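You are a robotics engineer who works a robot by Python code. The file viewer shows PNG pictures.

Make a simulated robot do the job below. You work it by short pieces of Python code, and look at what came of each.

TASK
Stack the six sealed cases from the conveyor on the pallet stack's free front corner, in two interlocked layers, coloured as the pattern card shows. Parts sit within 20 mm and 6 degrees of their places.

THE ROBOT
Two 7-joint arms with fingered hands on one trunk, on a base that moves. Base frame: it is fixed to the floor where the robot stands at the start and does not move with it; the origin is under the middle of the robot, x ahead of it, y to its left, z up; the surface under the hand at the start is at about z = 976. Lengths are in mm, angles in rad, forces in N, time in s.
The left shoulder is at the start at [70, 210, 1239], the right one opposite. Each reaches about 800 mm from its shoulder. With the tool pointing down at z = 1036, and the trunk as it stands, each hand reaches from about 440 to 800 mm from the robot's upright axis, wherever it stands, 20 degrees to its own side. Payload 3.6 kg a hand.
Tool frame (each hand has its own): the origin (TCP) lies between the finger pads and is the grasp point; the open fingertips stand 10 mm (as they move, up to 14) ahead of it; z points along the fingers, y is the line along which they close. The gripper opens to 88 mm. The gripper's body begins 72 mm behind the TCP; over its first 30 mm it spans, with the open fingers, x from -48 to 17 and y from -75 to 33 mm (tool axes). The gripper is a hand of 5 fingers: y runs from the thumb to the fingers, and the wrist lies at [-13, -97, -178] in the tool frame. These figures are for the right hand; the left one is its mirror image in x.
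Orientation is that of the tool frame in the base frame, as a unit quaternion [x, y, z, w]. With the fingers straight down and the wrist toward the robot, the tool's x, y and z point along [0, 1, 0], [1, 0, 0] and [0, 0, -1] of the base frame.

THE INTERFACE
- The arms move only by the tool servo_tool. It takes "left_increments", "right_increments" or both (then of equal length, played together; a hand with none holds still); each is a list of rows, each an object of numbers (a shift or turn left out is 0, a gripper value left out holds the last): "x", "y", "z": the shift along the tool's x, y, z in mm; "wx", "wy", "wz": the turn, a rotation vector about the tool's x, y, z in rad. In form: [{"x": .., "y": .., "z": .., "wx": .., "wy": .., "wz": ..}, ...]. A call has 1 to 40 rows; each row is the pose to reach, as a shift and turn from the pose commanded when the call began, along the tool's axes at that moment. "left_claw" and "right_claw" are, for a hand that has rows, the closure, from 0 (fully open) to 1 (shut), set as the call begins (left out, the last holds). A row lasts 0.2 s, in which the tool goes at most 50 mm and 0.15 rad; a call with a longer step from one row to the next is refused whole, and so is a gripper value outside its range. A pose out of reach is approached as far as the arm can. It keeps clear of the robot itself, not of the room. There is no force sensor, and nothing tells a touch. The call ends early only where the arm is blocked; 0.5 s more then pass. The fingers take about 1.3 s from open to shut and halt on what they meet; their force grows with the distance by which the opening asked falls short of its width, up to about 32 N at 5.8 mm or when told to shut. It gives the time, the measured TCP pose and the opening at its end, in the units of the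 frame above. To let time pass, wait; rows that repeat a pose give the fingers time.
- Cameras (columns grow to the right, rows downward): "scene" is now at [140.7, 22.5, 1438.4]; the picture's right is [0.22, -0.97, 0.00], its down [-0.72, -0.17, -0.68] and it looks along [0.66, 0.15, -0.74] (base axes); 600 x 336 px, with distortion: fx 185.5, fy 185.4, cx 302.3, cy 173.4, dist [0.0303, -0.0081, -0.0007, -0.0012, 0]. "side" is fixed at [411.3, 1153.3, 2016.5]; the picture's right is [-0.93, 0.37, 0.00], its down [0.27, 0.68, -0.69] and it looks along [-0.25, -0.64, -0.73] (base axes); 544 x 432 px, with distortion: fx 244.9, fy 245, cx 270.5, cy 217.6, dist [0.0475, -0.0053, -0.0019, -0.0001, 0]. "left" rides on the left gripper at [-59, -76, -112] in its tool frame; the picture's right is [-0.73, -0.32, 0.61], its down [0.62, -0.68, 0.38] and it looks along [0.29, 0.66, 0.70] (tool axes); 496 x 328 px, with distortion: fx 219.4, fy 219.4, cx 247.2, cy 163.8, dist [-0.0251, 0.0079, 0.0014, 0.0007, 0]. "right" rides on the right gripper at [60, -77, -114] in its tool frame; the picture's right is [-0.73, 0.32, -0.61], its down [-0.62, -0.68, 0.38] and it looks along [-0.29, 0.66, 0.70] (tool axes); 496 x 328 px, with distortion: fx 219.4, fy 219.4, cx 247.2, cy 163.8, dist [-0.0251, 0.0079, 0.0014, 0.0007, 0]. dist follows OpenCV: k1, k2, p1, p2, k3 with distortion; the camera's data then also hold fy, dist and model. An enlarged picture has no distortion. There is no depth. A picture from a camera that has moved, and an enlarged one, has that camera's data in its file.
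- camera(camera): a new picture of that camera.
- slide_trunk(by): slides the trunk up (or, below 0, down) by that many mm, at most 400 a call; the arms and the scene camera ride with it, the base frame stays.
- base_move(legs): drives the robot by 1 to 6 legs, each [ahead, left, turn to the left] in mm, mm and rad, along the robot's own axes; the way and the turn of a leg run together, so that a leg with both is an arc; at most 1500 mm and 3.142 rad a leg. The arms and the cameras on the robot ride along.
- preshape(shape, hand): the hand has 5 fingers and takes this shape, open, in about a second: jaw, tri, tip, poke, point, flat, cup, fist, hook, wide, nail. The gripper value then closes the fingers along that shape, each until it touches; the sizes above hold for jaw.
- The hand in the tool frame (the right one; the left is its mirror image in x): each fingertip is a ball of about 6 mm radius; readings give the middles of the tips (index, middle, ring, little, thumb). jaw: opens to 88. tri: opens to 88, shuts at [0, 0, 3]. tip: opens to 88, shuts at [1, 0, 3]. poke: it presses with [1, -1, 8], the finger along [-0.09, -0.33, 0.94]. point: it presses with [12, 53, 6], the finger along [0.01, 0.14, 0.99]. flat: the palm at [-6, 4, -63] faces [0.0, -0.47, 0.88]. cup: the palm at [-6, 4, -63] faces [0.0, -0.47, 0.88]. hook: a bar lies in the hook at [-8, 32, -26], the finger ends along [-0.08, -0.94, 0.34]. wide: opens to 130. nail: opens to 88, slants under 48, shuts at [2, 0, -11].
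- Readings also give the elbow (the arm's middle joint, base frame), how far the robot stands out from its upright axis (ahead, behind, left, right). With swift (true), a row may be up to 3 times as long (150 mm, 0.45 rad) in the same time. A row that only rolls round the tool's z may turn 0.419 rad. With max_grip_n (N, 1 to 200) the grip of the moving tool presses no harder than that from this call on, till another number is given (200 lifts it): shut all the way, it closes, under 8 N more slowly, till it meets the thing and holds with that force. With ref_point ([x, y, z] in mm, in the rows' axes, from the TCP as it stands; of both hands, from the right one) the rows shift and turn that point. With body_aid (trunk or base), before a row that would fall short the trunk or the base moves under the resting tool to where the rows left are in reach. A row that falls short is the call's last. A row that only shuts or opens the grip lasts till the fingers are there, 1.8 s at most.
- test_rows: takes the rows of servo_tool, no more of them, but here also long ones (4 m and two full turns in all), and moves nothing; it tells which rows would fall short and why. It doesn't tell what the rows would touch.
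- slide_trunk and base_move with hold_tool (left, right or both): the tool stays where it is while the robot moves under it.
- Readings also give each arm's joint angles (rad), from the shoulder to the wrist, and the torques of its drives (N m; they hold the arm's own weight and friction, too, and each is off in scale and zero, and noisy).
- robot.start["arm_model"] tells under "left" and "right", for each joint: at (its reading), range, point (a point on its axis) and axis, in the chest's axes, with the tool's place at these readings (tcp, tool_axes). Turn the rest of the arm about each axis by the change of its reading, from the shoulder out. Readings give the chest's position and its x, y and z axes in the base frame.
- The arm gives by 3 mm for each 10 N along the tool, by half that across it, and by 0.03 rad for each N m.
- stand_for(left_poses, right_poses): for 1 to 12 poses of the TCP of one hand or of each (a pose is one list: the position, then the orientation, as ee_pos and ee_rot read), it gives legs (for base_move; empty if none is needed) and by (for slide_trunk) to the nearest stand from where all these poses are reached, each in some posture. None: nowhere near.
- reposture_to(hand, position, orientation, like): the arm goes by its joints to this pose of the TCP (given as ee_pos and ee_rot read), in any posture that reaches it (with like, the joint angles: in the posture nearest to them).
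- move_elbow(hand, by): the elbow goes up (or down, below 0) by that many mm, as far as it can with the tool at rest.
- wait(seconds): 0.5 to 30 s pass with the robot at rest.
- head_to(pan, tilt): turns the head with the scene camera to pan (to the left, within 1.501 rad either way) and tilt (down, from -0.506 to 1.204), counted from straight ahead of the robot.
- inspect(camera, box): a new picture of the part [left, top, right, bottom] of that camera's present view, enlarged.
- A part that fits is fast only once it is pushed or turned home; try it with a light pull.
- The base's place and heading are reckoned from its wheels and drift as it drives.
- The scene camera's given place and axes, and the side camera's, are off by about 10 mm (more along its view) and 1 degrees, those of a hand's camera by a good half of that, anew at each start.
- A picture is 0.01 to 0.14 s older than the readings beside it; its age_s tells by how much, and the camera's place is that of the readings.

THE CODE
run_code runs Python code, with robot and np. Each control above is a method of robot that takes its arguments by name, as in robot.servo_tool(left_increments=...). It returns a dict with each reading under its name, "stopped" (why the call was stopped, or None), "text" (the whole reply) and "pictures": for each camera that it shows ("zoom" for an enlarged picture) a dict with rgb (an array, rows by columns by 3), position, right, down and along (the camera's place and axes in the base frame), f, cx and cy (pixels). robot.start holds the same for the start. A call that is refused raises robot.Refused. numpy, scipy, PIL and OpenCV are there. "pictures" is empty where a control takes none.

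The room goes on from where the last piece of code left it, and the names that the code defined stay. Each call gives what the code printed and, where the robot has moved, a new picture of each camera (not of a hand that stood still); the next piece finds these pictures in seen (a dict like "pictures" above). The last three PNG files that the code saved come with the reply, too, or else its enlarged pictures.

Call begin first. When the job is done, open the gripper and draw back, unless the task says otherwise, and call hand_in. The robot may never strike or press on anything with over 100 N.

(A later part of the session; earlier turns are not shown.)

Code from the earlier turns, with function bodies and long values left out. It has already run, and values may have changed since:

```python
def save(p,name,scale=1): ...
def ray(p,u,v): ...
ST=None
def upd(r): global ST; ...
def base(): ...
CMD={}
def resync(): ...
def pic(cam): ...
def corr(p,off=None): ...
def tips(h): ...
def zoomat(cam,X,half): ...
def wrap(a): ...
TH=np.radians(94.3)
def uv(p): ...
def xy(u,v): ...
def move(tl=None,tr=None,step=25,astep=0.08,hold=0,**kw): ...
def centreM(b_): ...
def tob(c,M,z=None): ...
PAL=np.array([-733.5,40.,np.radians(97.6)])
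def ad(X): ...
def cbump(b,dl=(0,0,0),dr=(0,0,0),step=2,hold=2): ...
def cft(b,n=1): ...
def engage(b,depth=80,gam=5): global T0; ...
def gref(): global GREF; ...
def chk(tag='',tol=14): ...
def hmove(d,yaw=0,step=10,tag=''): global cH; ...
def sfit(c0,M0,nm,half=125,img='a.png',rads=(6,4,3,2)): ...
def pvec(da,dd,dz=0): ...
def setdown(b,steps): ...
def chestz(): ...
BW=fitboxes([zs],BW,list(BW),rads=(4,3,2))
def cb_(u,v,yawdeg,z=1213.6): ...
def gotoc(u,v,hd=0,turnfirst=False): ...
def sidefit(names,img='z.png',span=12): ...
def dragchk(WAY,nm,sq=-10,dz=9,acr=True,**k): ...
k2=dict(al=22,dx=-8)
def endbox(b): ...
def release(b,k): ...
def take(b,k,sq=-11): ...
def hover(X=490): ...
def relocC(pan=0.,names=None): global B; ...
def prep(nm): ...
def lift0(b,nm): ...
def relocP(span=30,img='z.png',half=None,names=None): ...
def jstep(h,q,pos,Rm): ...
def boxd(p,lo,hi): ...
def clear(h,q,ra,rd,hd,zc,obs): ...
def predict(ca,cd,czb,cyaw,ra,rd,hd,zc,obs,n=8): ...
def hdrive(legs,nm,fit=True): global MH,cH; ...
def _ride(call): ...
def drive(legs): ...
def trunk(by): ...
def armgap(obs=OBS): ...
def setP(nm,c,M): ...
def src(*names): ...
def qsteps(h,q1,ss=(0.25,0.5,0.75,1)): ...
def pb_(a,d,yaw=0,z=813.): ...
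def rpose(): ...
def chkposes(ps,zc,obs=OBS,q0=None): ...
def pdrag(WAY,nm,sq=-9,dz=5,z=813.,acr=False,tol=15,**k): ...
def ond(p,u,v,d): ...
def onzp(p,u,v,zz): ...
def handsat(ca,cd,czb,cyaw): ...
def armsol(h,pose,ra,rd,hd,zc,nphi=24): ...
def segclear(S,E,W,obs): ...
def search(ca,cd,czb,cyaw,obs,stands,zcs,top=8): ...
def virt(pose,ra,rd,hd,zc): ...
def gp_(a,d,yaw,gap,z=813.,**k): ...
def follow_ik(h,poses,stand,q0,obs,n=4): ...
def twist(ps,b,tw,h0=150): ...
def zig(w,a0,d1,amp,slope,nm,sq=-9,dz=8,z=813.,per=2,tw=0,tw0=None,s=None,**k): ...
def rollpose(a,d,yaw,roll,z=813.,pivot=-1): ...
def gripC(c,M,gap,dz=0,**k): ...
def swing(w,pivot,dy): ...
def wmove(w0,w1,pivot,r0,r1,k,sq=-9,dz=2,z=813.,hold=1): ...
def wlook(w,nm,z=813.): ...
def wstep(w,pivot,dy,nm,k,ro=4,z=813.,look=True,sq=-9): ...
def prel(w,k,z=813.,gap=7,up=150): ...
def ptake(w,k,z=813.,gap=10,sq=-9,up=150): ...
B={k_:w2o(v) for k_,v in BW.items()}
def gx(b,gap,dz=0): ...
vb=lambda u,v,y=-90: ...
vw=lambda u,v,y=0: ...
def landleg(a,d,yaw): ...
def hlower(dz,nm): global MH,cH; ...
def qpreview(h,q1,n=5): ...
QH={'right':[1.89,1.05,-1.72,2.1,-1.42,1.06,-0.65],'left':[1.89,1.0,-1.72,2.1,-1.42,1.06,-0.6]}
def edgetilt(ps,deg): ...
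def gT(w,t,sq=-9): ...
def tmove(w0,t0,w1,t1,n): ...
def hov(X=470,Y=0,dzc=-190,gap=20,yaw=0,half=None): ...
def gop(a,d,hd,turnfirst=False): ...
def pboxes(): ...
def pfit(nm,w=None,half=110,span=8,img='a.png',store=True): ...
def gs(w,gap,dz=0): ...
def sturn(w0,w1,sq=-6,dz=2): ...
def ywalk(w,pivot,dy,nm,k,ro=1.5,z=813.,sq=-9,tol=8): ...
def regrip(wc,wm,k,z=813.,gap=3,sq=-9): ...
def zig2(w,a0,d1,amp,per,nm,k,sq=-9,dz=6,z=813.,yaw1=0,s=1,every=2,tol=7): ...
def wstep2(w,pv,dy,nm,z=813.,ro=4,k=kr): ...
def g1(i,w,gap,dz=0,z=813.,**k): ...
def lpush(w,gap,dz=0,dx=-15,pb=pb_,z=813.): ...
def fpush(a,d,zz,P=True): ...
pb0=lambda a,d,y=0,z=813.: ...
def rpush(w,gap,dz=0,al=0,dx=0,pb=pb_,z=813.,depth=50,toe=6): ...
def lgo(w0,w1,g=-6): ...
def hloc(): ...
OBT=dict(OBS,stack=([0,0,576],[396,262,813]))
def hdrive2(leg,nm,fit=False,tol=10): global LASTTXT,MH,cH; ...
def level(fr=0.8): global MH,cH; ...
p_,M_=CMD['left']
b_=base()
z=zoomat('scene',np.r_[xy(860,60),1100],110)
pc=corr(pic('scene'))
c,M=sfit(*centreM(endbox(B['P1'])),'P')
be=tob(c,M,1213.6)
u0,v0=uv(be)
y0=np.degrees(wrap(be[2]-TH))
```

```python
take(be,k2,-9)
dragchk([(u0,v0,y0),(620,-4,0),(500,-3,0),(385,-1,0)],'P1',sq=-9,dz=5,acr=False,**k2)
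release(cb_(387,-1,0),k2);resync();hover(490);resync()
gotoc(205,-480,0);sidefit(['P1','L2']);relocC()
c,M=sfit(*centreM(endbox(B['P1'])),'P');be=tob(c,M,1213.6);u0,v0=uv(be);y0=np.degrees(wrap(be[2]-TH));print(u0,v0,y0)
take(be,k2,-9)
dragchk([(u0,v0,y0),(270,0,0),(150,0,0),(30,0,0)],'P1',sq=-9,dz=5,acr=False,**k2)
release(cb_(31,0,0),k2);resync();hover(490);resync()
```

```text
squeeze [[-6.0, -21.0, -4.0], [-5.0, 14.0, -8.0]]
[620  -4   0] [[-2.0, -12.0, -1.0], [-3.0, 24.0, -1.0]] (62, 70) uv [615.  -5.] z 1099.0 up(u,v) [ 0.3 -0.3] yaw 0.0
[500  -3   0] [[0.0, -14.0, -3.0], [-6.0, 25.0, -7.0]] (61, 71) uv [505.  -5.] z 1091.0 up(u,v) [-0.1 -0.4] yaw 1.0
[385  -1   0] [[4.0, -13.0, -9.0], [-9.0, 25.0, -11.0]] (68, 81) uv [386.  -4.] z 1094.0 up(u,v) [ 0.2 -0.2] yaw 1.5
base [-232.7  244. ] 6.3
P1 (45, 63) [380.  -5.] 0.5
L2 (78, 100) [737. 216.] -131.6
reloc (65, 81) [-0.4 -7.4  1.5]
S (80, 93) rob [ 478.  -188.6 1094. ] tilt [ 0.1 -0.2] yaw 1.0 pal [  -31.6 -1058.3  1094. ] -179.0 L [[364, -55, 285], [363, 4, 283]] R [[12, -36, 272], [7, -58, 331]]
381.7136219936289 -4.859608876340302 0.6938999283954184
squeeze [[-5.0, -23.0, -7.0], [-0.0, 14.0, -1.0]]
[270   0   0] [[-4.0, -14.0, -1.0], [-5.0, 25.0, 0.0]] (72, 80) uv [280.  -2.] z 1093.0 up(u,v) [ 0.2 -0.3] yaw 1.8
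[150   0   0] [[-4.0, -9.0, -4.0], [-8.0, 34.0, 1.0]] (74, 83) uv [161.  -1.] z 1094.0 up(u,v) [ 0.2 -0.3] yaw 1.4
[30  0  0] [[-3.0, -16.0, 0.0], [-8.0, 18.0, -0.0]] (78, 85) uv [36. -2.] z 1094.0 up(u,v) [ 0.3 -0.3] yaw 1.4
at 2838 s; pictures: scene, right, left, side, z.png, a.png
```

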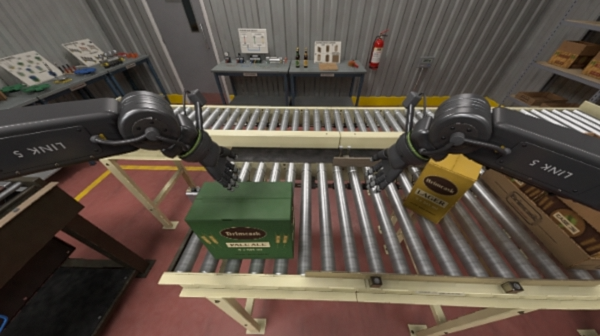

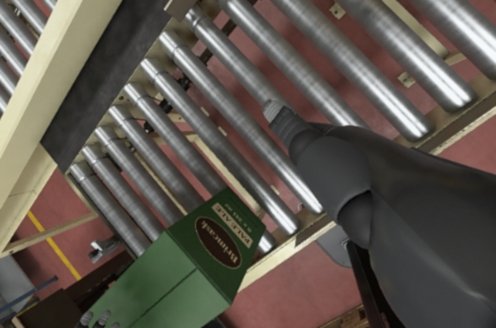

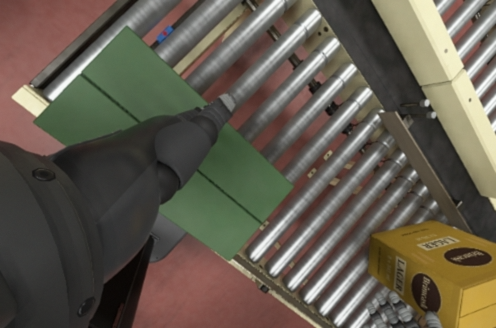

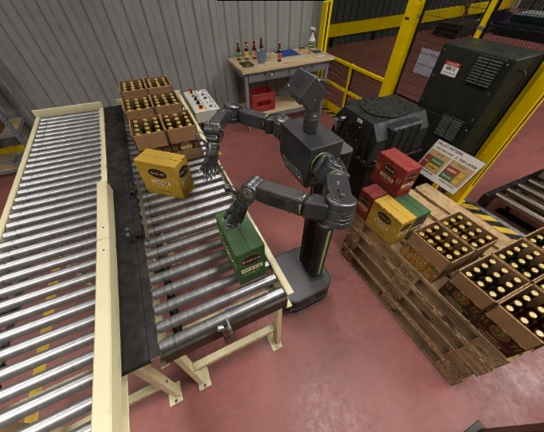

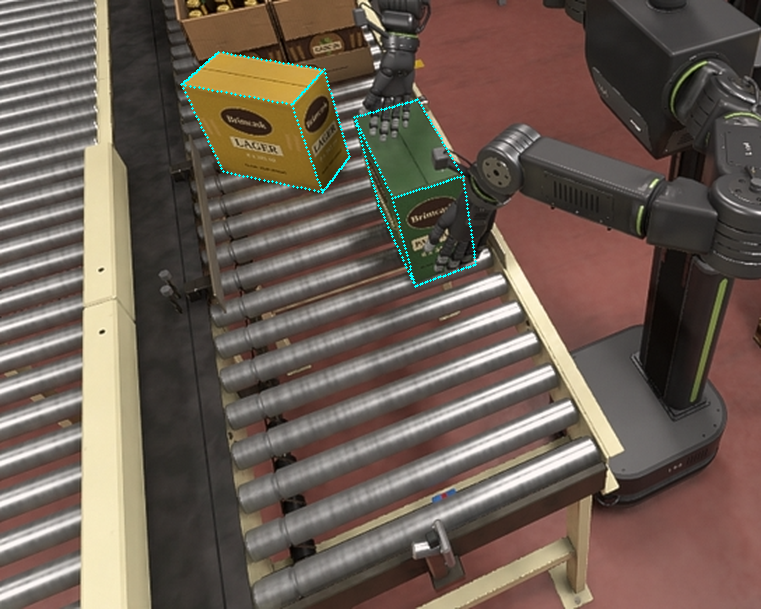

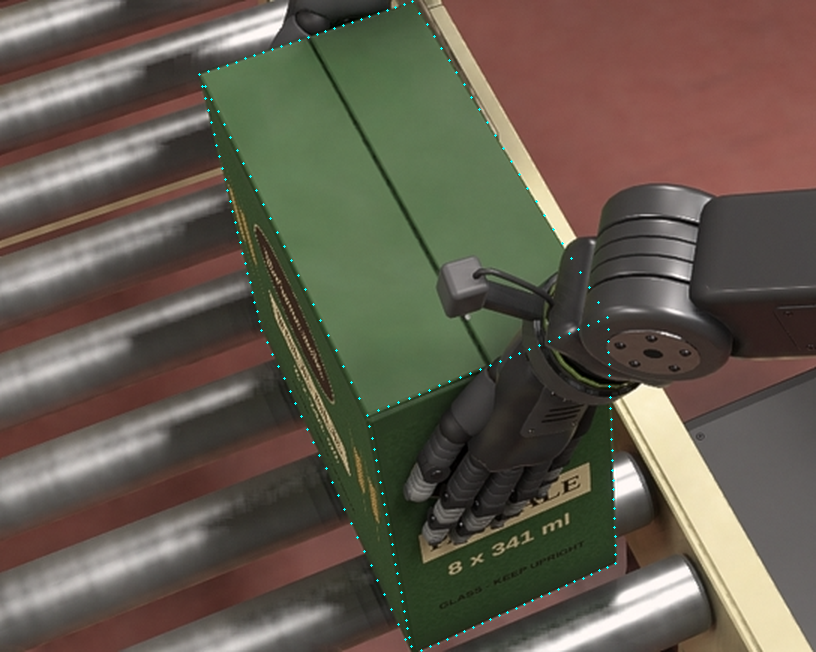

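```python
gotoc(-110,-480,0);sidefit(['P1']);relocC();print(uv(base()[:2]).round(0),np.degrees(wrap(base()[2]-TH+np.pi/2)).round(1))
c,M=sfit(*centreM(endbox(B['P1'])),'P');be=tob(c,M,1213.6);u0,v0=uv(be);y0=np.degrees(wrap(be[2]-TH));print(u0,v0,y0)
take(be,k2,-9)
dragchk([(u0,v0,y0),(-80,0,0),(-135,0,0)],'P1',sq=-9,dz=5,acr=False,**k2)
uf=float(np.clip(-135+(-157-uv(B['P1'])[0]),-163,-150));print(uf)
dragchk([(-135,0,0),(uf,0,0)],'P1',sq=-9,dz=5,acr=False,**k2)
release(cb_(uf,0,0),k2);resync()
bH=prep('P1')
upd(robot.move_elbow(hand='left',by=-110.));upd(robot.move_elbow(hand='right',by=-40.));resync()
print(ST['left_joint angles'],ST['right_joint angles'],chestz())
c,M=sfit(*centreM(bH),'P');bH=tob(c,M,1213.6);print(uv(bH))
```

```text
base [-265.2  538.4] 7.16
P1 (56, 74) [36. -2.] 1.0
reloc (71, 92) [ 4.6 19.7 -0.9]
[ -86. -484.] 1.0
S (67, 95) rob [ 479.9 -136.9 1096.3] tilt [-0.1  0.6] yaw 0.2 pal [  308.  -1059.5  1096.3] -178.4 L [[316, -52, 288], [314, 8, 286]] R [[-35, -35, 268], [-38, -58, 328]]
42.11179441956499 -1.908532413364294 1.2541080929673416
squeeze [[-2.0, -17.0, -3.0], [1.0, 19.0, 2.0]]
[-80   0   0] [[2.0, -6.0, 0.0], [-3.0, 32.0, 3.0]] (67, 79) uv [-84.  -1.] z 1095.0 up(u,v) [ 0.3 -0.3] yaw 0.8
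[-135    0    0] [[-2.0, -14.0, -1.0], [-2.0, 24.0, 2.0]] (63, 71) uv [-141.   -1.] z 1095.0 up(u,v) [ 0.4 -0.3] yaw 1.1
-150.96623861564072
[-151.    0.    0.] [[0.0, -14.0, 2.0], [1.0, 22.0, 4.0]] (66, 73) uv [-158.   -0.] z 1095.0 up(u,v) [ 0.4 -0.3] yaw 1.1
S (77, 83) rob [ 485.7   54.8 1093.4] tilt [0.2 0.5] yaw -0.1 pal [  499.8 -1060.8  1093.4] -178.8 L [[189, -15, -12], [190, 34, -13]] R [[-155, -74, 147], [-177, 65, 150]]
[-149.7    0.4] [1.279, 0.991, -2.119, 1.614, -1.487, 0.232, -1.049] [1.248, 0.923, -2.061, 1.646, -2.164, -0.675, -1.449] 1406.6
[0.398, 0.948, -0.869, 1.614, -1.869, 0.745, -1.159] [0.986, 0.97, -1.689, 1.644, -2.478, -0.552, -1.246] 1405.8
S (77, 82) rob [ 485.8   54.7 1093.3] tilt [0.2 0.5] yaw -0.1 pal [  499.8 -1060.9  1093.3] -178.8 L [[188, -14, -11], [189, 35, -11]] R [[-156, -74, 147], [-177, 65, 151]]
[-149.64    0.55]
at 2876 s; pictures: scene, right, left, side, z.png, a.png
```

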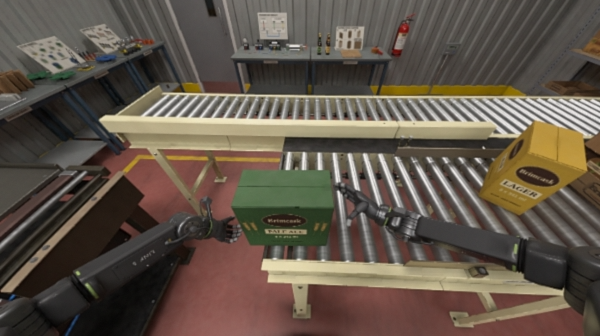

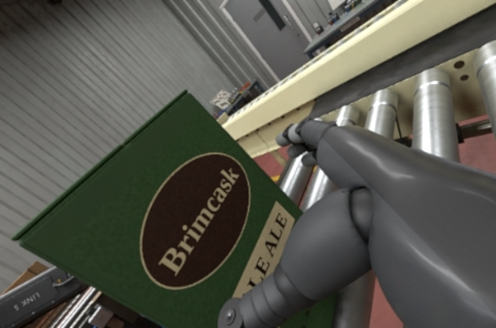

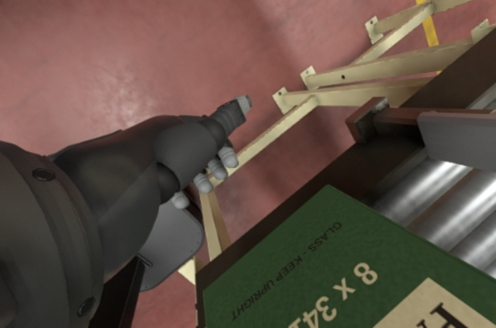

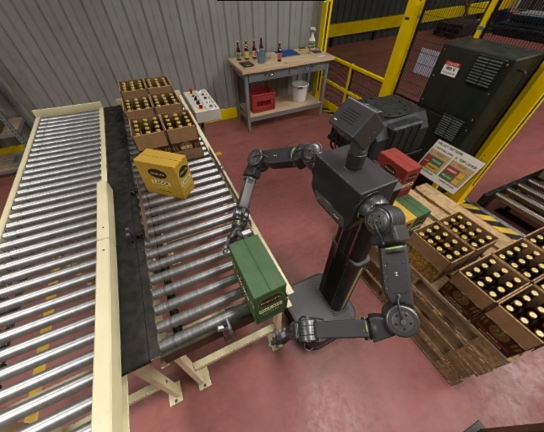

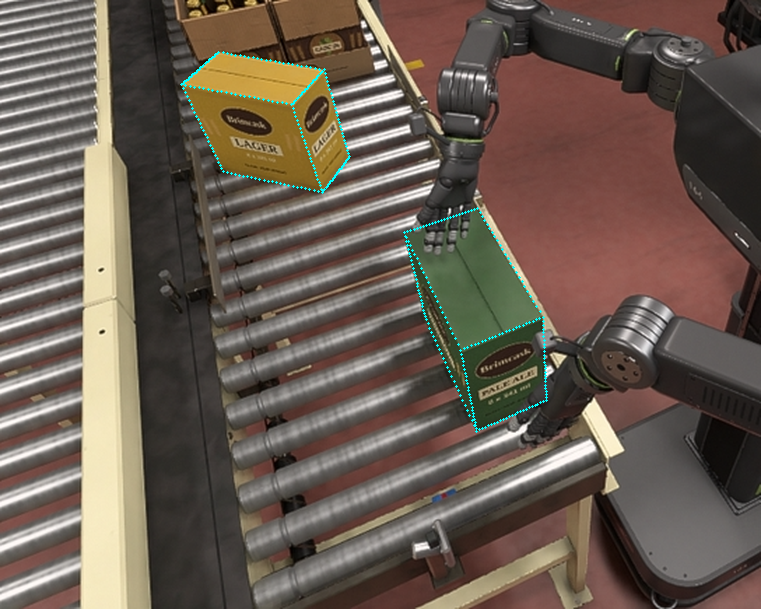

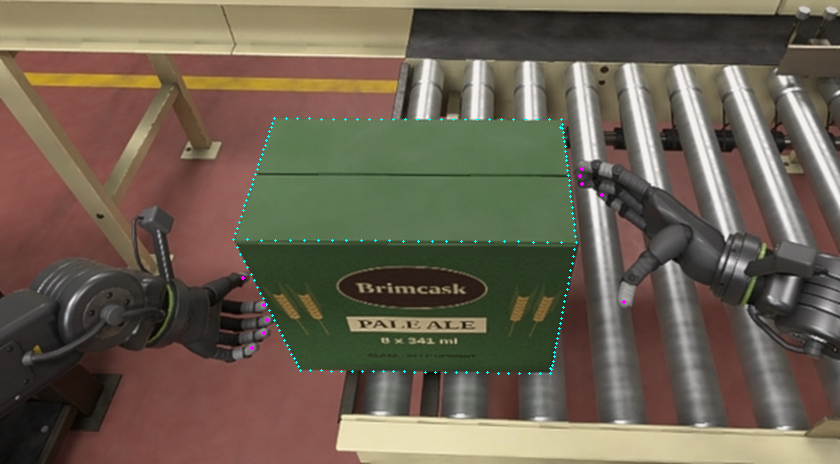

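```python
engage(bH);cH,MH=lift0(bH,'P');gref()
```

```text
fingers in [0. 0. 0.]
fingers on -5 [-6. -1.  3.]
palm on 2 [  3. -10.  -1.]
thumb on 4 [-7.  6.  3.]
hook on -15 [[5.0, -10.0, 24.0], [-5.0, 7.0, 2.0]] [[3.0, -10.0, 21.0], [-5.0, 9.0, -5.0]] [[13, 45, 31], [-2, 50, 35], [-17, 43, 34], [-33, 31, 26], [48, 46, 7]]
[[2.0, -18.0, 30.0], [-3.0, 13.0, 1.0]]
[[3.0, -23.0, 31.0], [-3.0, 18.0, 6.0]]
[[2.0, -21.0, 32.0], [-2.0, 16.0, 12.0]] [[-1.0, -21.0, 34.0], [1.0, 14.0, 11.0]]
[[3.0, -22.0, 32.0], [-3.0, 14.0, 12.0]] [[-6.0, -21.0, 35.0], [-1.0, 17.0, 10.0]]
[[2.0, -22.0, 33.0], [-4.0, 17.0, 13.0]] [[1.0, -21.0, 33.0], [-2.0, 16.0, 9.0]]
S (72, 82) rob [ 486.2   54.8 1109.5] tilt [ 1.7 -0.7] yaw -1.6 pal [  499.9 -1061.3  1109.5] 179.7 L [[105, -27, 3], [101, 30, 3]] R [[-121, -69, 156], [-130, 73, 155]]
at 2921 s; pictures: scene, right, left, side, a.png
```

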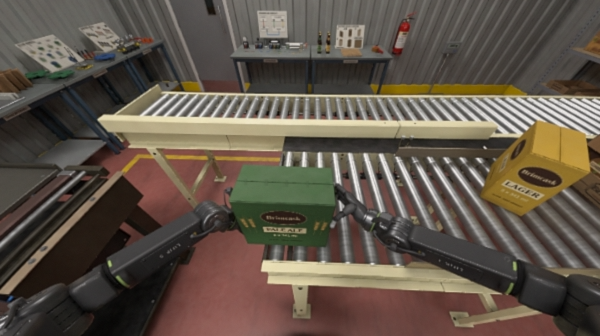

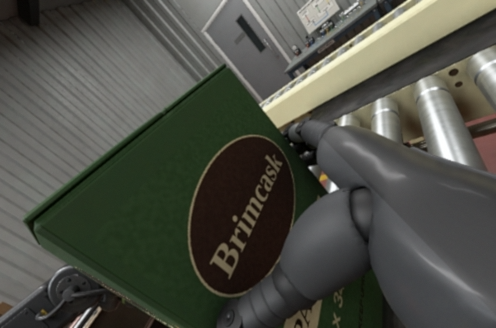

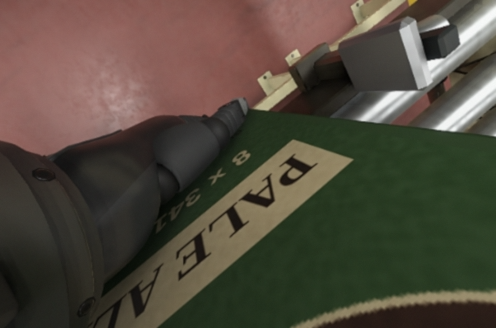

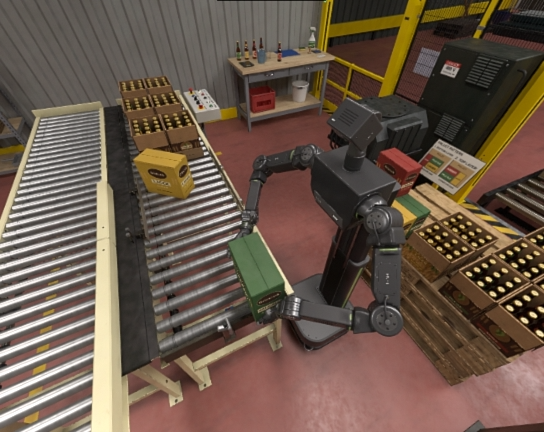

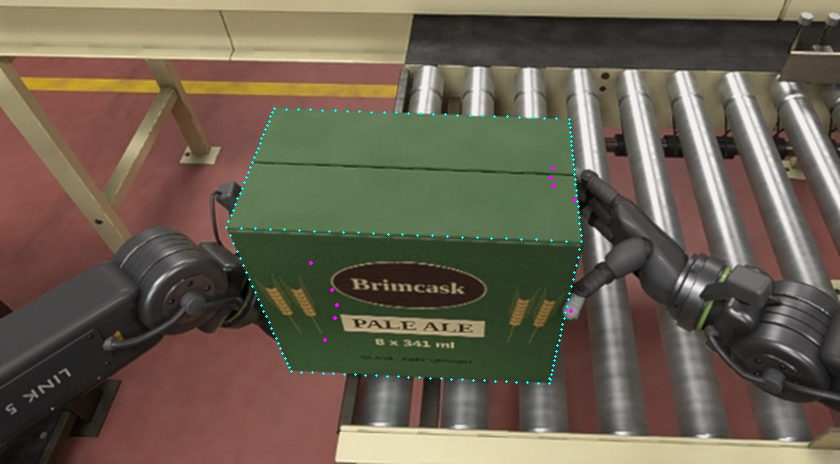

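```python
hmove([0,0,28]);upd(robot.wait(seconds=2));chk('wait');print(cft(bH,2).tolist())
hdrive2([-60,0,0],'P');hdrive2([-62,0,0],'P',fit=True)
HOLD=True;BW.pop('P1');B.pop('P1')
for i in range(3): hdrive2([0,0,np.radians(29.5)],'P')
cH,MH=sfit(cH,MH,'P');print(cft(tob(cH,MH),1).tolist())
```

```text
[[-5.0, -20.0, 33.0], [-1.0, 15.0, 8.0]] [(0, 1, 0.97), (0, -1, 0.99)] [45, 50, 43, 27] [0.5, 0.86, -0.87, 1.82, -2.07, 0.93, -0.84] [0.68, 0.99, -1.25, 1.94, -2.13, -0.19, -1.69]
wait [[-5.0, -20.0, 32.0], [0.0, 15.0, 7.0]] [(0, 0, 0.98), (0, -1, 0.99)] [45, 50, 43, 27] [0.5, 0.86, -0.87, 1.82, -2.07, 0.93, -0.84] [0.68, 0.99, -1.25, 1.94, -2.13, -0.19, -1.69]
[[3.0, -22.0, 33.0], [-4.0, 15.0, 12.0]]
[-60   0   0] dt 2.9 None hands [[-1.0, 1.0, -1.0], [1.0, -0.0, 1.0]] [(1, 1, 0.98), (1, -1, 0.99)]
[-62   0   0] dt 3.0 None hands [[-1.0, -0.0, 4.0], [-0.0, -0.0, 3.0]] [(1, 1, 0.98), (2, -2, 0.99)]
S (80, 84) rob [ 484.3   56.  1140.6] tilt [ 1.6 -1. ] yaw -2.0 pal [ 497.4 -939.  1140.6] 179.6 L [[105, -29, 0], [101, 29, 0]] R [[-120, -70, 156], [-130, 72, 157]]
[0.   0.   0.51] dt 7.8 None hands [[0.0, 0.0, 3.0], [-0.0, -1.0, 2.0]] [(2, 2, 0.98), (4, -2, 0.97)]
[0.   0.   0.51] dt 7.2 None hands [[-1.0, -1.0, 2.0], [0.0, -1.0, 1.0]] [(3, 4, 0.94), (4, -3, 0.97)]
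[0.   0.   0.51] dt 7.5 None hands [[1.0, 1.0, 2.0], [0.0, 1.0, 3.0]] [(3, 3, 0.98), (5, -3, 0.97)]
S (76, 79) rob [ 489.2   56.7 1145.8] tilt [ 1.4 -1.3] yaw -1.8 pal [ 920.9 -406.3 1145.8] -93.0 L [[101, -27, 2], [98, 32, 1]] R [[-123, -68, 158], [-133, 73, 158]]
[[2.0, -21.0, 33.0], [-5.0, 17.0, 12.0]]
at 2954 s; pictures: scene, right, left, side, a.png
```

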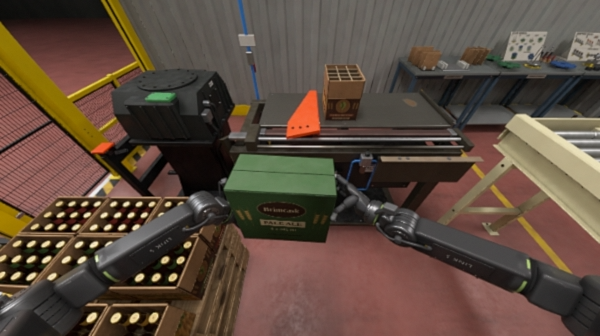

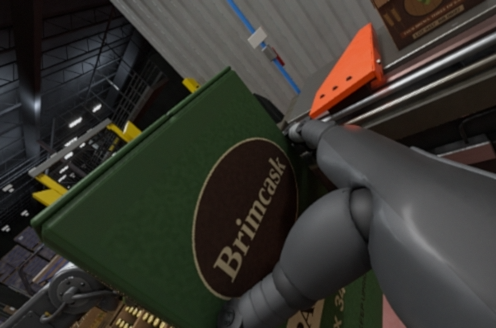

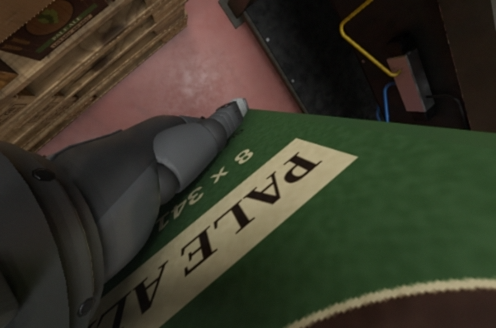

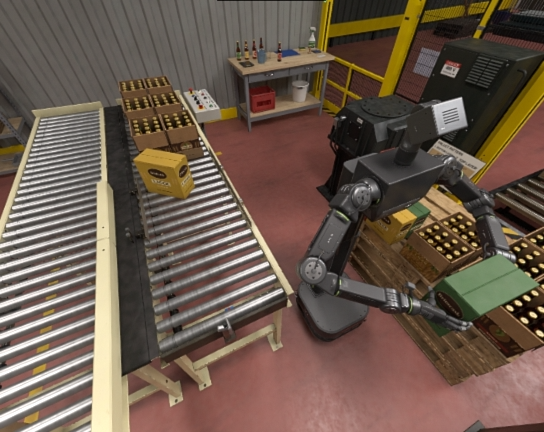

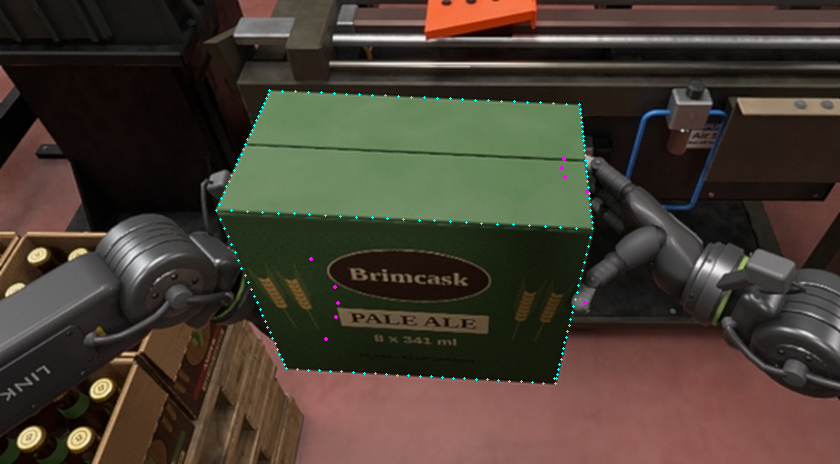

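```python
for i in range(2): hdrive2([0,0,np.radians(32)],'P')
cH,MH=sfit(cH,MH,'P');relocP(span=40,half=100);print(rpose())
```

```text
[0.   0.   0.56] dt 8.3 None hands [[-1.0, -2.0, -1.0], [-2.0, 1.0, 2.0]] [(4, 4, 0.95), (6, -3, 0.97)]
[0.   0.   0.56] dt 8.8 None hands [[1.0, 1.0, 3.0], [3.0, -1.0, 2.0]] [(5, 5, 0.94), (6, -3, 0.96)]
S (77, 83) rob [ 487.1   57.5 1149.6] tilt [ 1.6 -1.4] yaw -2.1 pal [ 606.2    6.6 1149.6] -29.7 L [[102, -24, 2], [98, 32, 1]] R [[-121, -67, 158], [-132, 73, 158]]
reloc (86, 106) [-3.1  5.3 -1.6]
(np.float64(437.72602106425285), np.float64(-451.33526718061114), np.float64(-26.673279936321745))
at 2971 s; pictures: scene, right, left, side, a.png, z.png
```

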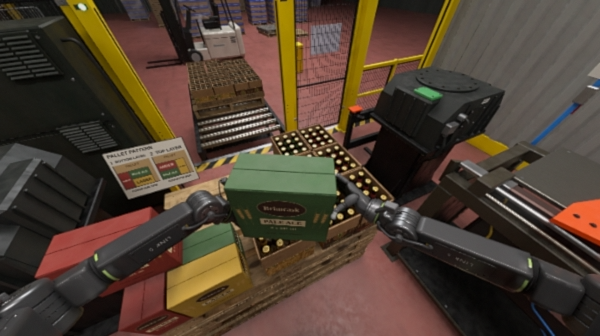

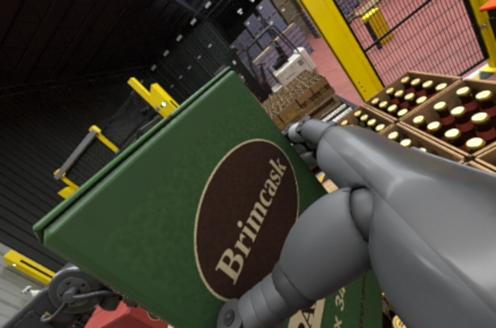

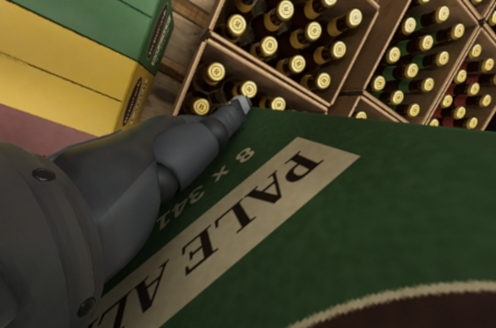

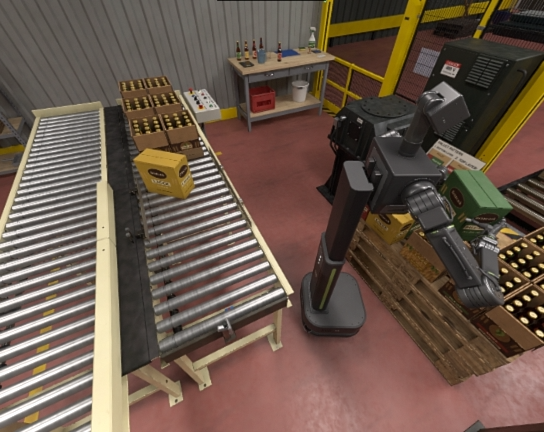

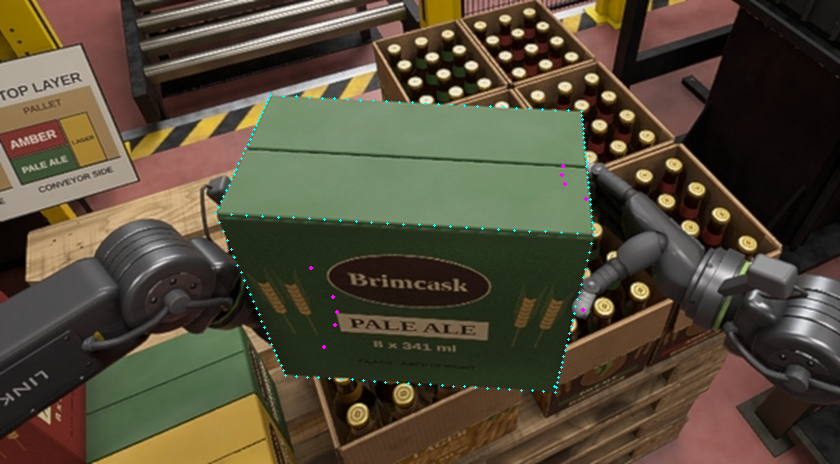

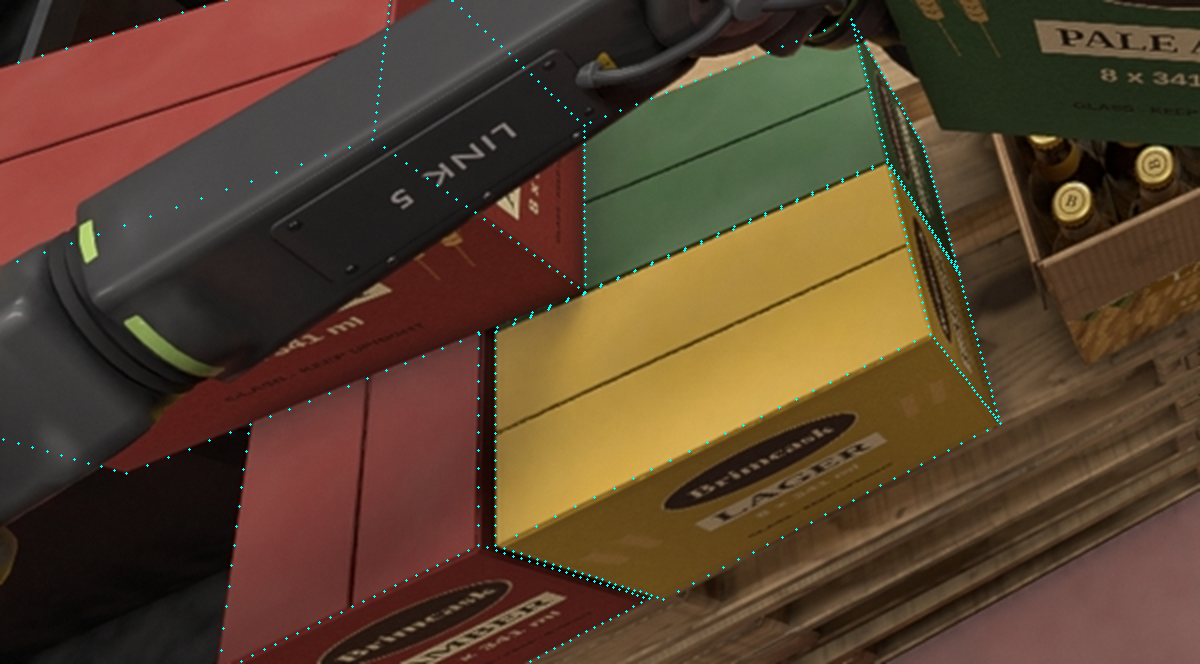

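```python
hdrive2([0,0,np.radians(26.3)],'P',fit=True);relocP(span=15,half=100);print(rpose(),ad(cH))
cyaw=lambda:np.degrees(wrap(np.arctan2(MH[1,0],MH[0,0])-PAL[2]-np.pi))
for fr in (0.5,1):
    dd,dth,rp,hd_=landleg(72,30,cyaw());hdrive2([dd[0]*fr,dd[1]*fr,0],'P')
cH,MH=sfit(cH,MH,'P');relocP(span=12,half=110);print(rpose(),ad(cH),cyaw())
```

```text
[0.   0.   0.46] dt 7.7 None hands [[0.0, -0.0, 2.0], [0.0, -1.0, 2.0]] [(5, 6, 0.94), (7, -4, 0.92)]
S (76, 83) rob [ 491.6   56.5 1151.2] tilt [ 1.6 -1.6] yaw -2.0 pal [ 387.    38.1 1151.2] -2.9 L [[102, -24, 1], [99, 32, 1]] R [[-121, -66, 159], [-132, 76, 160]]
reloc (80, 95) [ 0.1  1.7 -0.9]
(np.float64(437.68413150242134), np.float64(-454.39423204594857), np.float64(-0.3741961395252634)) [ 384.4    37.57 1151.18]
[ -4.8  156.17   0.  ] dt 7.5 None hands [[-1.0, -1.0, 3.0], [-2.0, 1.0, 3.0]] [(6, 6, 0.93), (8, -4, 0.93)]
[ -6.66 154.43   0.  ] dt 6.7 None hands [[0.0, 2.0, 1.0], [-0.0, -1.0, 2.0]] [(6, 6, 0.9), (9, -4, 0.94)]
S (80, 83) rob [ 488.7   57.3 1155.2] tilt [ 1.6 -1.7] yaw -2.2 pal [  70.7   27.5 1155.2] -2.1 L [[101, -23, 1], [97, 31, 0]] R [[-122, -65, 160], [-133, 77, 161]]
reloc (77, 93) [ 0.1 -1.3  0.9]
(np.float64(127.32301996387243), np.float64(-461.21470617605974), np.float64(-0.43497887149957765)) [  73.76   27.86 1155.24] -2.6181422083750037
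at 2993 s; pictures: scene, right, left, side, a.png, z.png
```

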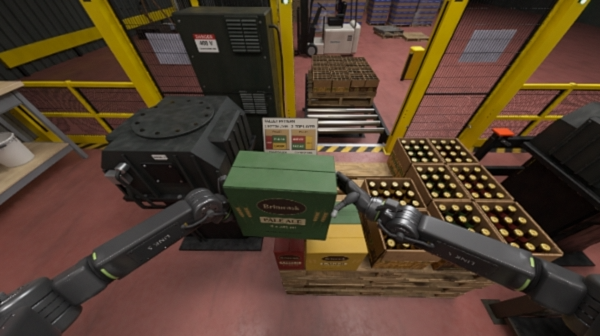

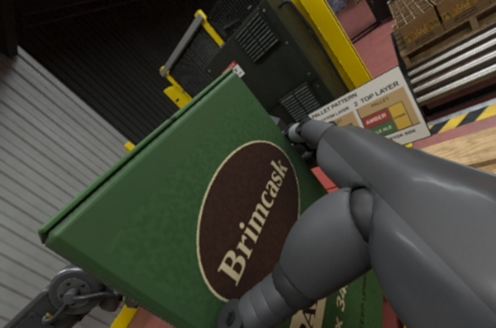

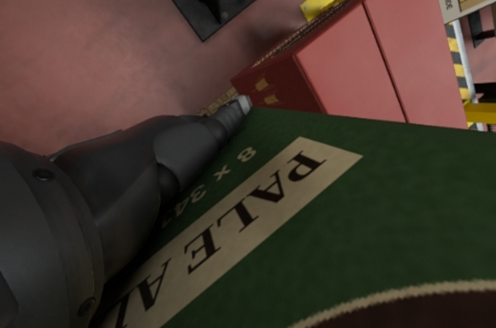

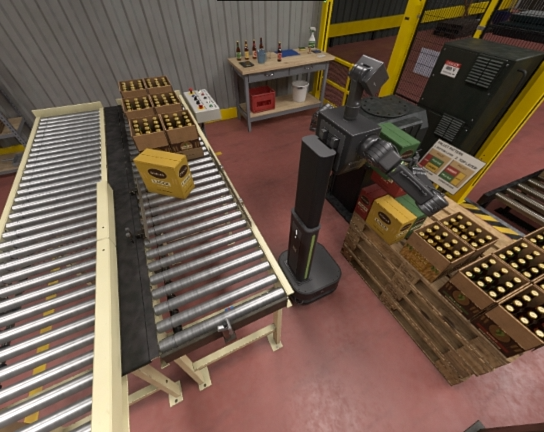

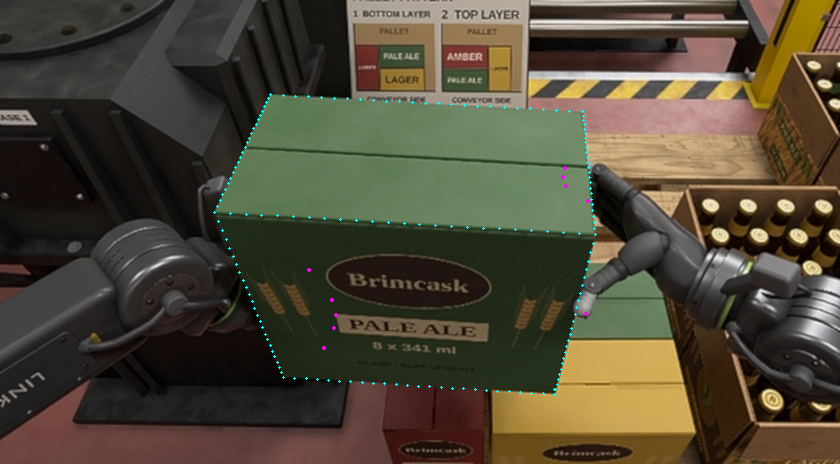

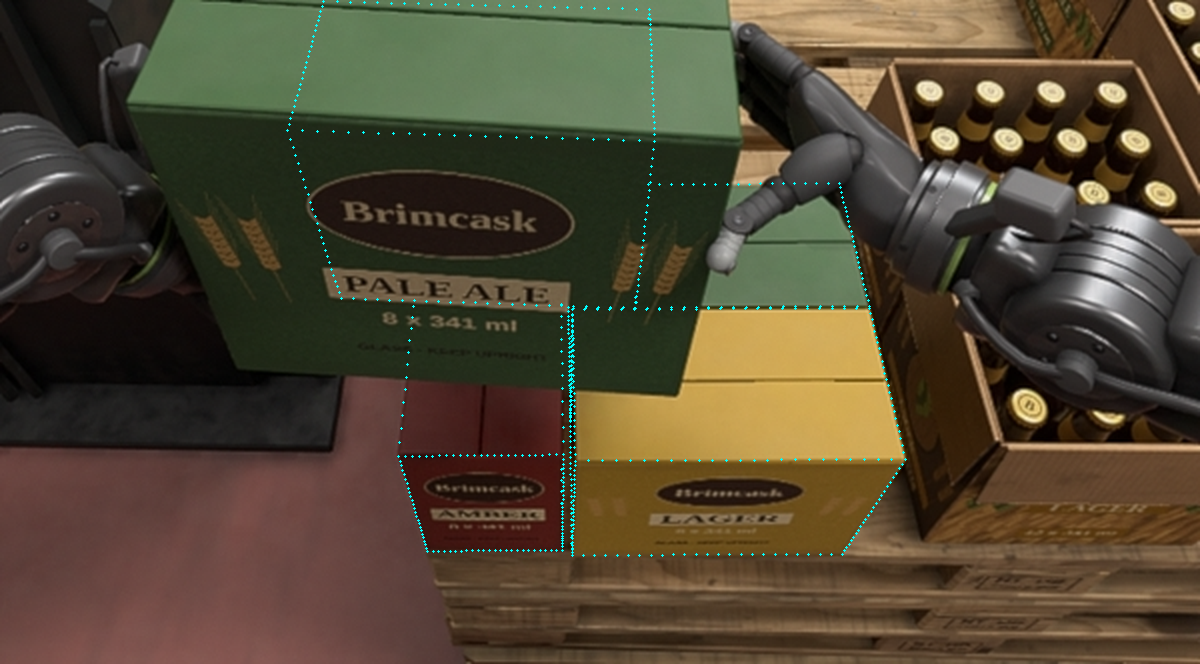

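```python
OBA=dict(OBT,top=([-64,130,813],[196,268,1050]));gref()
hlower(-100,'P');hlower(-102,'P')
p_=ad(cH);hmove(pvec(73-p_[0],48-p_[1],0),step=5);level(0.7);cH,MH=sfit(cH,MH,'P')
print([ad(t).round(0).tolist() for t in tips('left')],[ad(t).round(0).tolist() for t in tips('right')])
```

```text
-100 [[-8.0, -20.0, 28.0], [-1.0, 13.0, 8.0]] [(0, 0, 0.99), (0, -1, 0.99)] [46, 50, 43, 28] [0.52, 0.88, -0.86, 1.86, -2.06, 0.97, -0.81] [0.66, 1.0, -1.18, 1.99, -2.14, -0.12, -1.67]
S (76, 82) rob [ 488.2   57.  1055.1] tilt [ 1.8 -1.8] yaw -2.2 pal [  74.    27.4 1055.1] -2.6 L [[101, -24, 1], [98, 31, 1]] R [[-120, -66, 160], [-131, 76, 161]]
[{'open': 614, 'ped': 294, 'stack': 272, 'top': 137}, {'open': 267, 'ped': 655, 'stack': 247, 'top': 228}]
-102 [[-8.0, -20.0, 28.0], [-1.0, 13.0, 8.0]] [(0, 0, 0.99), (0, -1, 0.99)] [45, 50, 43, 28] [0.52, 0.87, -0.86, 1.86, -2.06, 0.97, -0.82] [0.66, 1.0, -1.18, 1.98, -2.15, -0.13, -1.66]
S (75, 80) rob [487.8  56.5 953.4] tilt [ 1.7 -1.8] yaw -2.2 pal [ 74.5  27.  953.4] -2.6 L [[101, -23, 2], [98, 32, 1]] R [[-122, -66, 161], [-133, 76, 162]]
[{'open': 575, 'ped': 292, 'stack': 181, 'top': 126}, {'open': 179, 'ped': 654, 'stack': 150, 'top': 224}]
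 [[-9.0, -25.0, 29.0], [-4.0, 12.0, 12.0]] [(0, 1, 0.98), (1, -1, 0.99)] [45, 50, 43, 29] [0.56, 0.83, -0.86, 1.77, -2.03, 0.98, -0.87] [0.78, 0.97, -1.28, 1.91, -2.17, -0.16, -1.6]
level [[-11.0, -21.0, 29.0], [-4.0, 10.0, 14.0]] [(1, 1, 0.99), (2, -1, 0.99)] [45, 50, 43, 29] [0.55, 0.84, -0.85, 1.76, -2.02, 0.94, -0.89] [0.73, 0.96, -1.22, 1.92, -2.16, -0.13, -1.65]
S (76, 81) rob [507.2  61.2 949.8] tilt [ 0.7 -1. ] yaw -2.4 pal [ 69.9  46.5 949.8] -2.9 L [[101, -24, 2], [98, 30, 1]] R [[-121, -66, 161], [-132, 76, 161]]
[[-31.0, 74.0, 835.0], [-27.0, 61.0, 826.0], [-26.0, 45.0, 828.0], [-31.0, 20.0, 834.0], [-60.0, 104.0, 844.0]] [[194.0, 106.0, 1003.0], [195.0, 107.0, 990.0], [199.0, 109.0, 975.0], [221.0, 104.0, 961.0], [199.0, -35.0, 991.0]]
at 3002 s; pictures: scene, right, left, side, a.png
```

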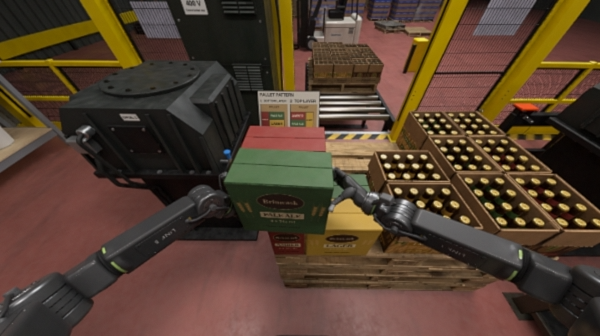

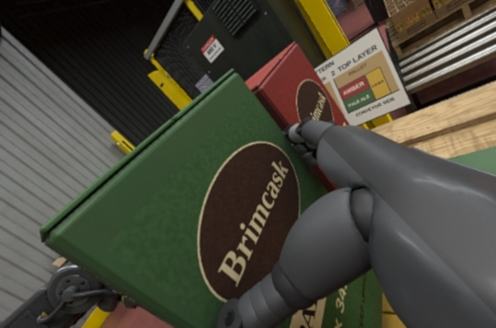

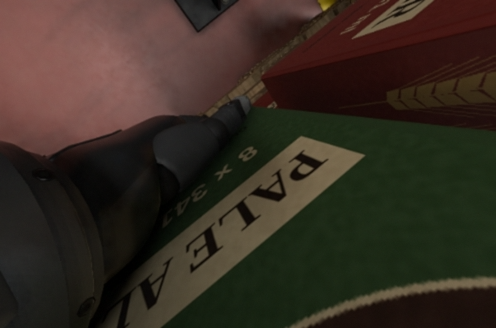

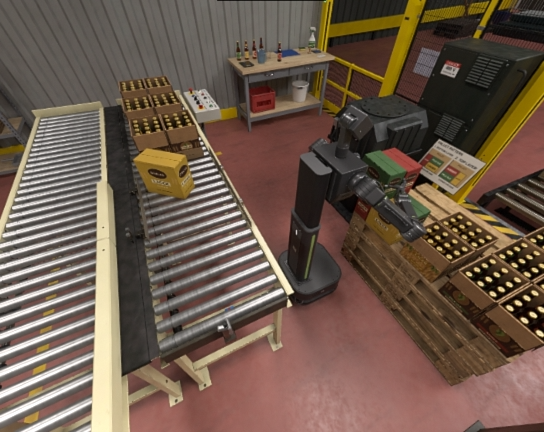

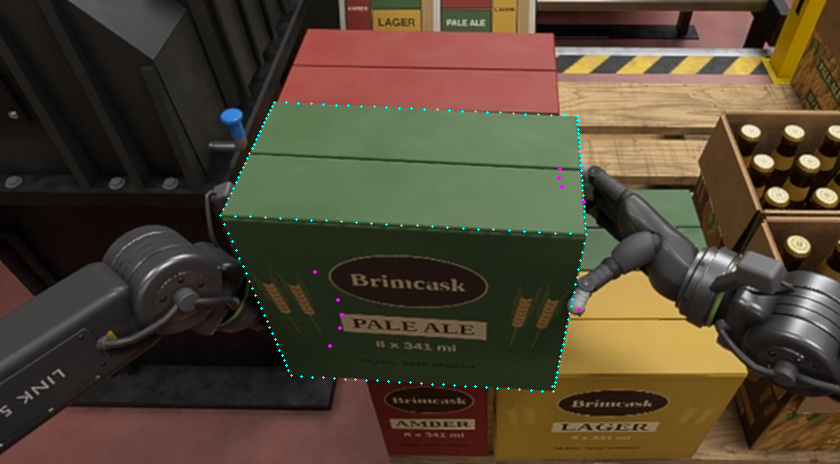

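```python
bS=tob(cH,MH)
for st_ in [((8,0,-8),(8,0,-8)),((0,0,-9),(0,0,-9)),((0,0,-8),(0,0,-8)),((0,0,-8),(0,0,-6)),((0,1,-8),(0,0,-3)),((0,2,-8),(0,-1,0))]:
    setdown(bS,[st_]);print('   ',cft(bS,1).tolist())
c,M=sfit(cH+pvec(0,8,-22),MH,'P')
```

```text
[[-7.0, -22.0, 31.0], [-4.0, 12.0, 12.0]] 826.0
    [[6.0, -22.0, 33.0], [-1.0, 15.0, 12.0]]
[[-5.0, -22.0, 31.0], [-1.0, 10.0, 15.0]] 817.0
    [[4.0, -24.0, 36.0], [0.0, 20.0, 9.0]]
[[-4.0, -25.0, 29.0], [-2.0, 5.0, 8.0]] 810.0
    [[7.0, -22.0, 31.0], [3.0, 17.0, 5.0]]
[[-6.0, -26.0, 10.0], [5.0, 3.0, -1.0]] 810.0
    [[4.0, -22.0, 15.0], [0.0, 15.0, -4.0]]
[[-5.0, -22.0, -6.0], [2.0, 9.0, -9.0]] 811.0
    [[2.0, -19.0, 4.0], [-2.0, 15.0, -7.0]]
[[-9.0, -16.0, -14.0], [3.0, 7.0, -10.0]] 805.0
    [[2.0, -17.0, -7.0], [-0.0, 11.0, -8.0]]
S (70, 78) rob [513.   62.4 926.9] tilt [-0.   0.1] yaw -2.3 pal [ 68.9  52.1 926.9] -2.8 L [[102, -23, -4], [101, 25, -6]] R [[-123, -66, 156], [-132, 76, 157]]
at 3014 s; pictures: scene, right, left, side, a.png
```

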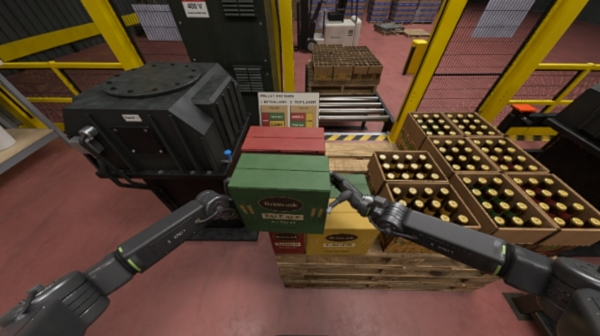

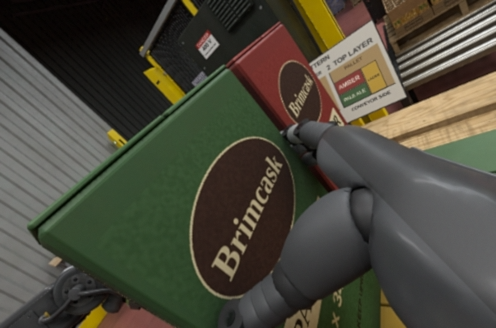

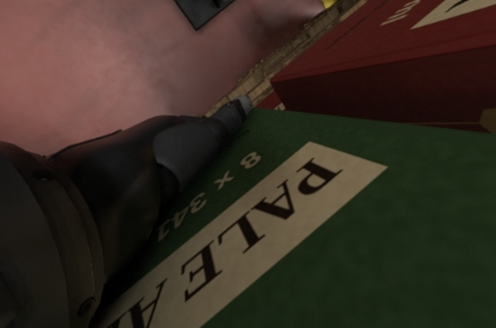

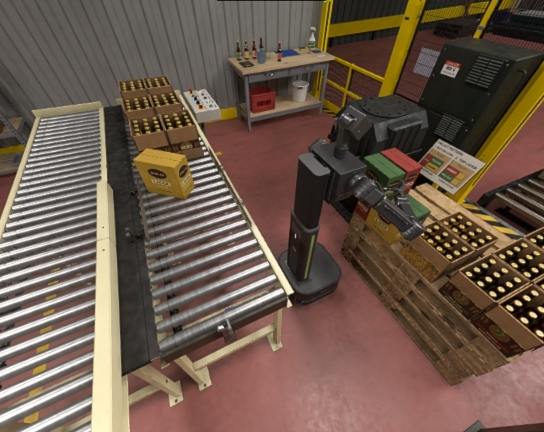

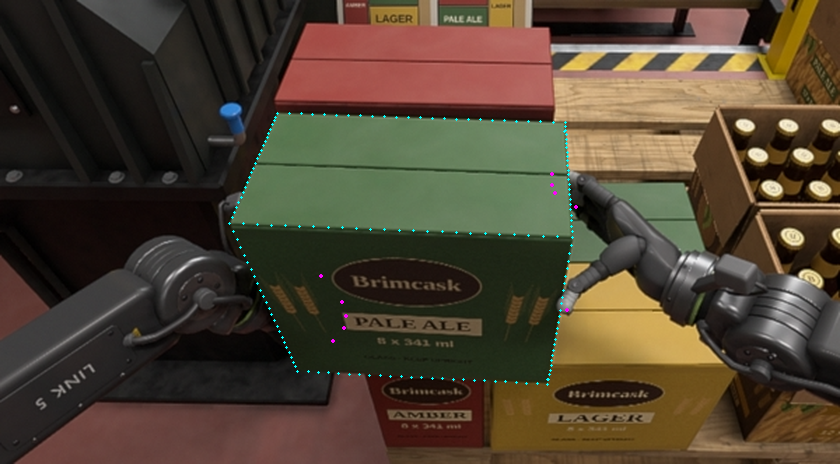

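```python
for st_ in [((0,4,-2),(0,-3,2)),((0,4,-4),(0,-4,1)),((0,2,-4),(0,-6,0))]:
    setdown(bS,[st_]);print('   ',cft(bS,1).tolist())
c,M=sfit(c,M,'P')
cbump(bS,(0,55,0),(0,-40,0),step=6,hold=1);resync();HOLD=False
c,M=sfit(c,M,'P');setP('P1',c,M)
cbump(bS,(0,12,0),(0,-8,0),step=6,hold=1);resync();trunk(1400-chestz());resync();drive([[-60,0,0]]);resync()
p_,M_=CMD['left'];move((p_+pvec(0,-30,220),M_),None,step=25,hold=1);resync()
upd(robot.preshape(shape='flat',hand='left'));upd(robot.preshape(shape='flat',hand='right'));resync()
qpreview('right',QH['right']);qpreview('left',QH['left']);print(rpose())
```

```text
[[-8.0, -11.0, -11.0], [0.0, 1.0, -3.0]] 801.0
    [[1.0, -8.0, -3.0], [-5.0, 3.0, -0.0]]
[[-11.0, -1.0, -4.0], [5.0, -0.0, -3.0]] 794.0
    [[4.0, -1.0, -1.0], [-2.0, 2.0, 1.0]]
[[-12.0, 1.0, -9.0], [-4.0, -6.0, -4.0]] 792.0
    [[4.0, -2.0, -1.0], [-4.0, -0.0, 2.0]]
S (75, 79) rob [513.1  62.6 926.8] tilt [-0. -0.] yaw -2.2 pal [ 68.6  52.3 926.8] -2.7 L [[105, -24, -16], [105, 24, -18]] R [[-133, -68, 159], [-139, 72, 159]]
S (73, 81) rob [513.   62.5 926.7] tilt [0. 0.] yaw -2.3 pal [ 68.7  52.2 926.7] -2.7 L [[162, -24, -17], [161, 24, -19]] R [[-172, -68, 159], [-178, 73, 160]]
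base [-294.7  216.1] -175.44
right [([256.0, 65.0, 1173.0], 329), ([255.0, 98.0, 1188.0], 397), ([258.0, 92.0, 1203.0], 472), ([270.0, 49.0, 1220.0], 549), ([298.0, -21.0, 1243.0], 618)]
left [([-126.0, -0.0, 1153.0], 432), ([-73.0, 1.0, 1181.0], 449), ([-36.0, -5.0, 1205.0], 473), ([-17.0, -14.0, 1225.0], 499), ([-17.0, -24.0, 1242.0], 525)]
(np.float64(123.7831791978153), np.float64(-521.9353742171062), np.float64(-0.3776830919864762))
at 3035 s; pictures: scene, right, left, side, a.png
```

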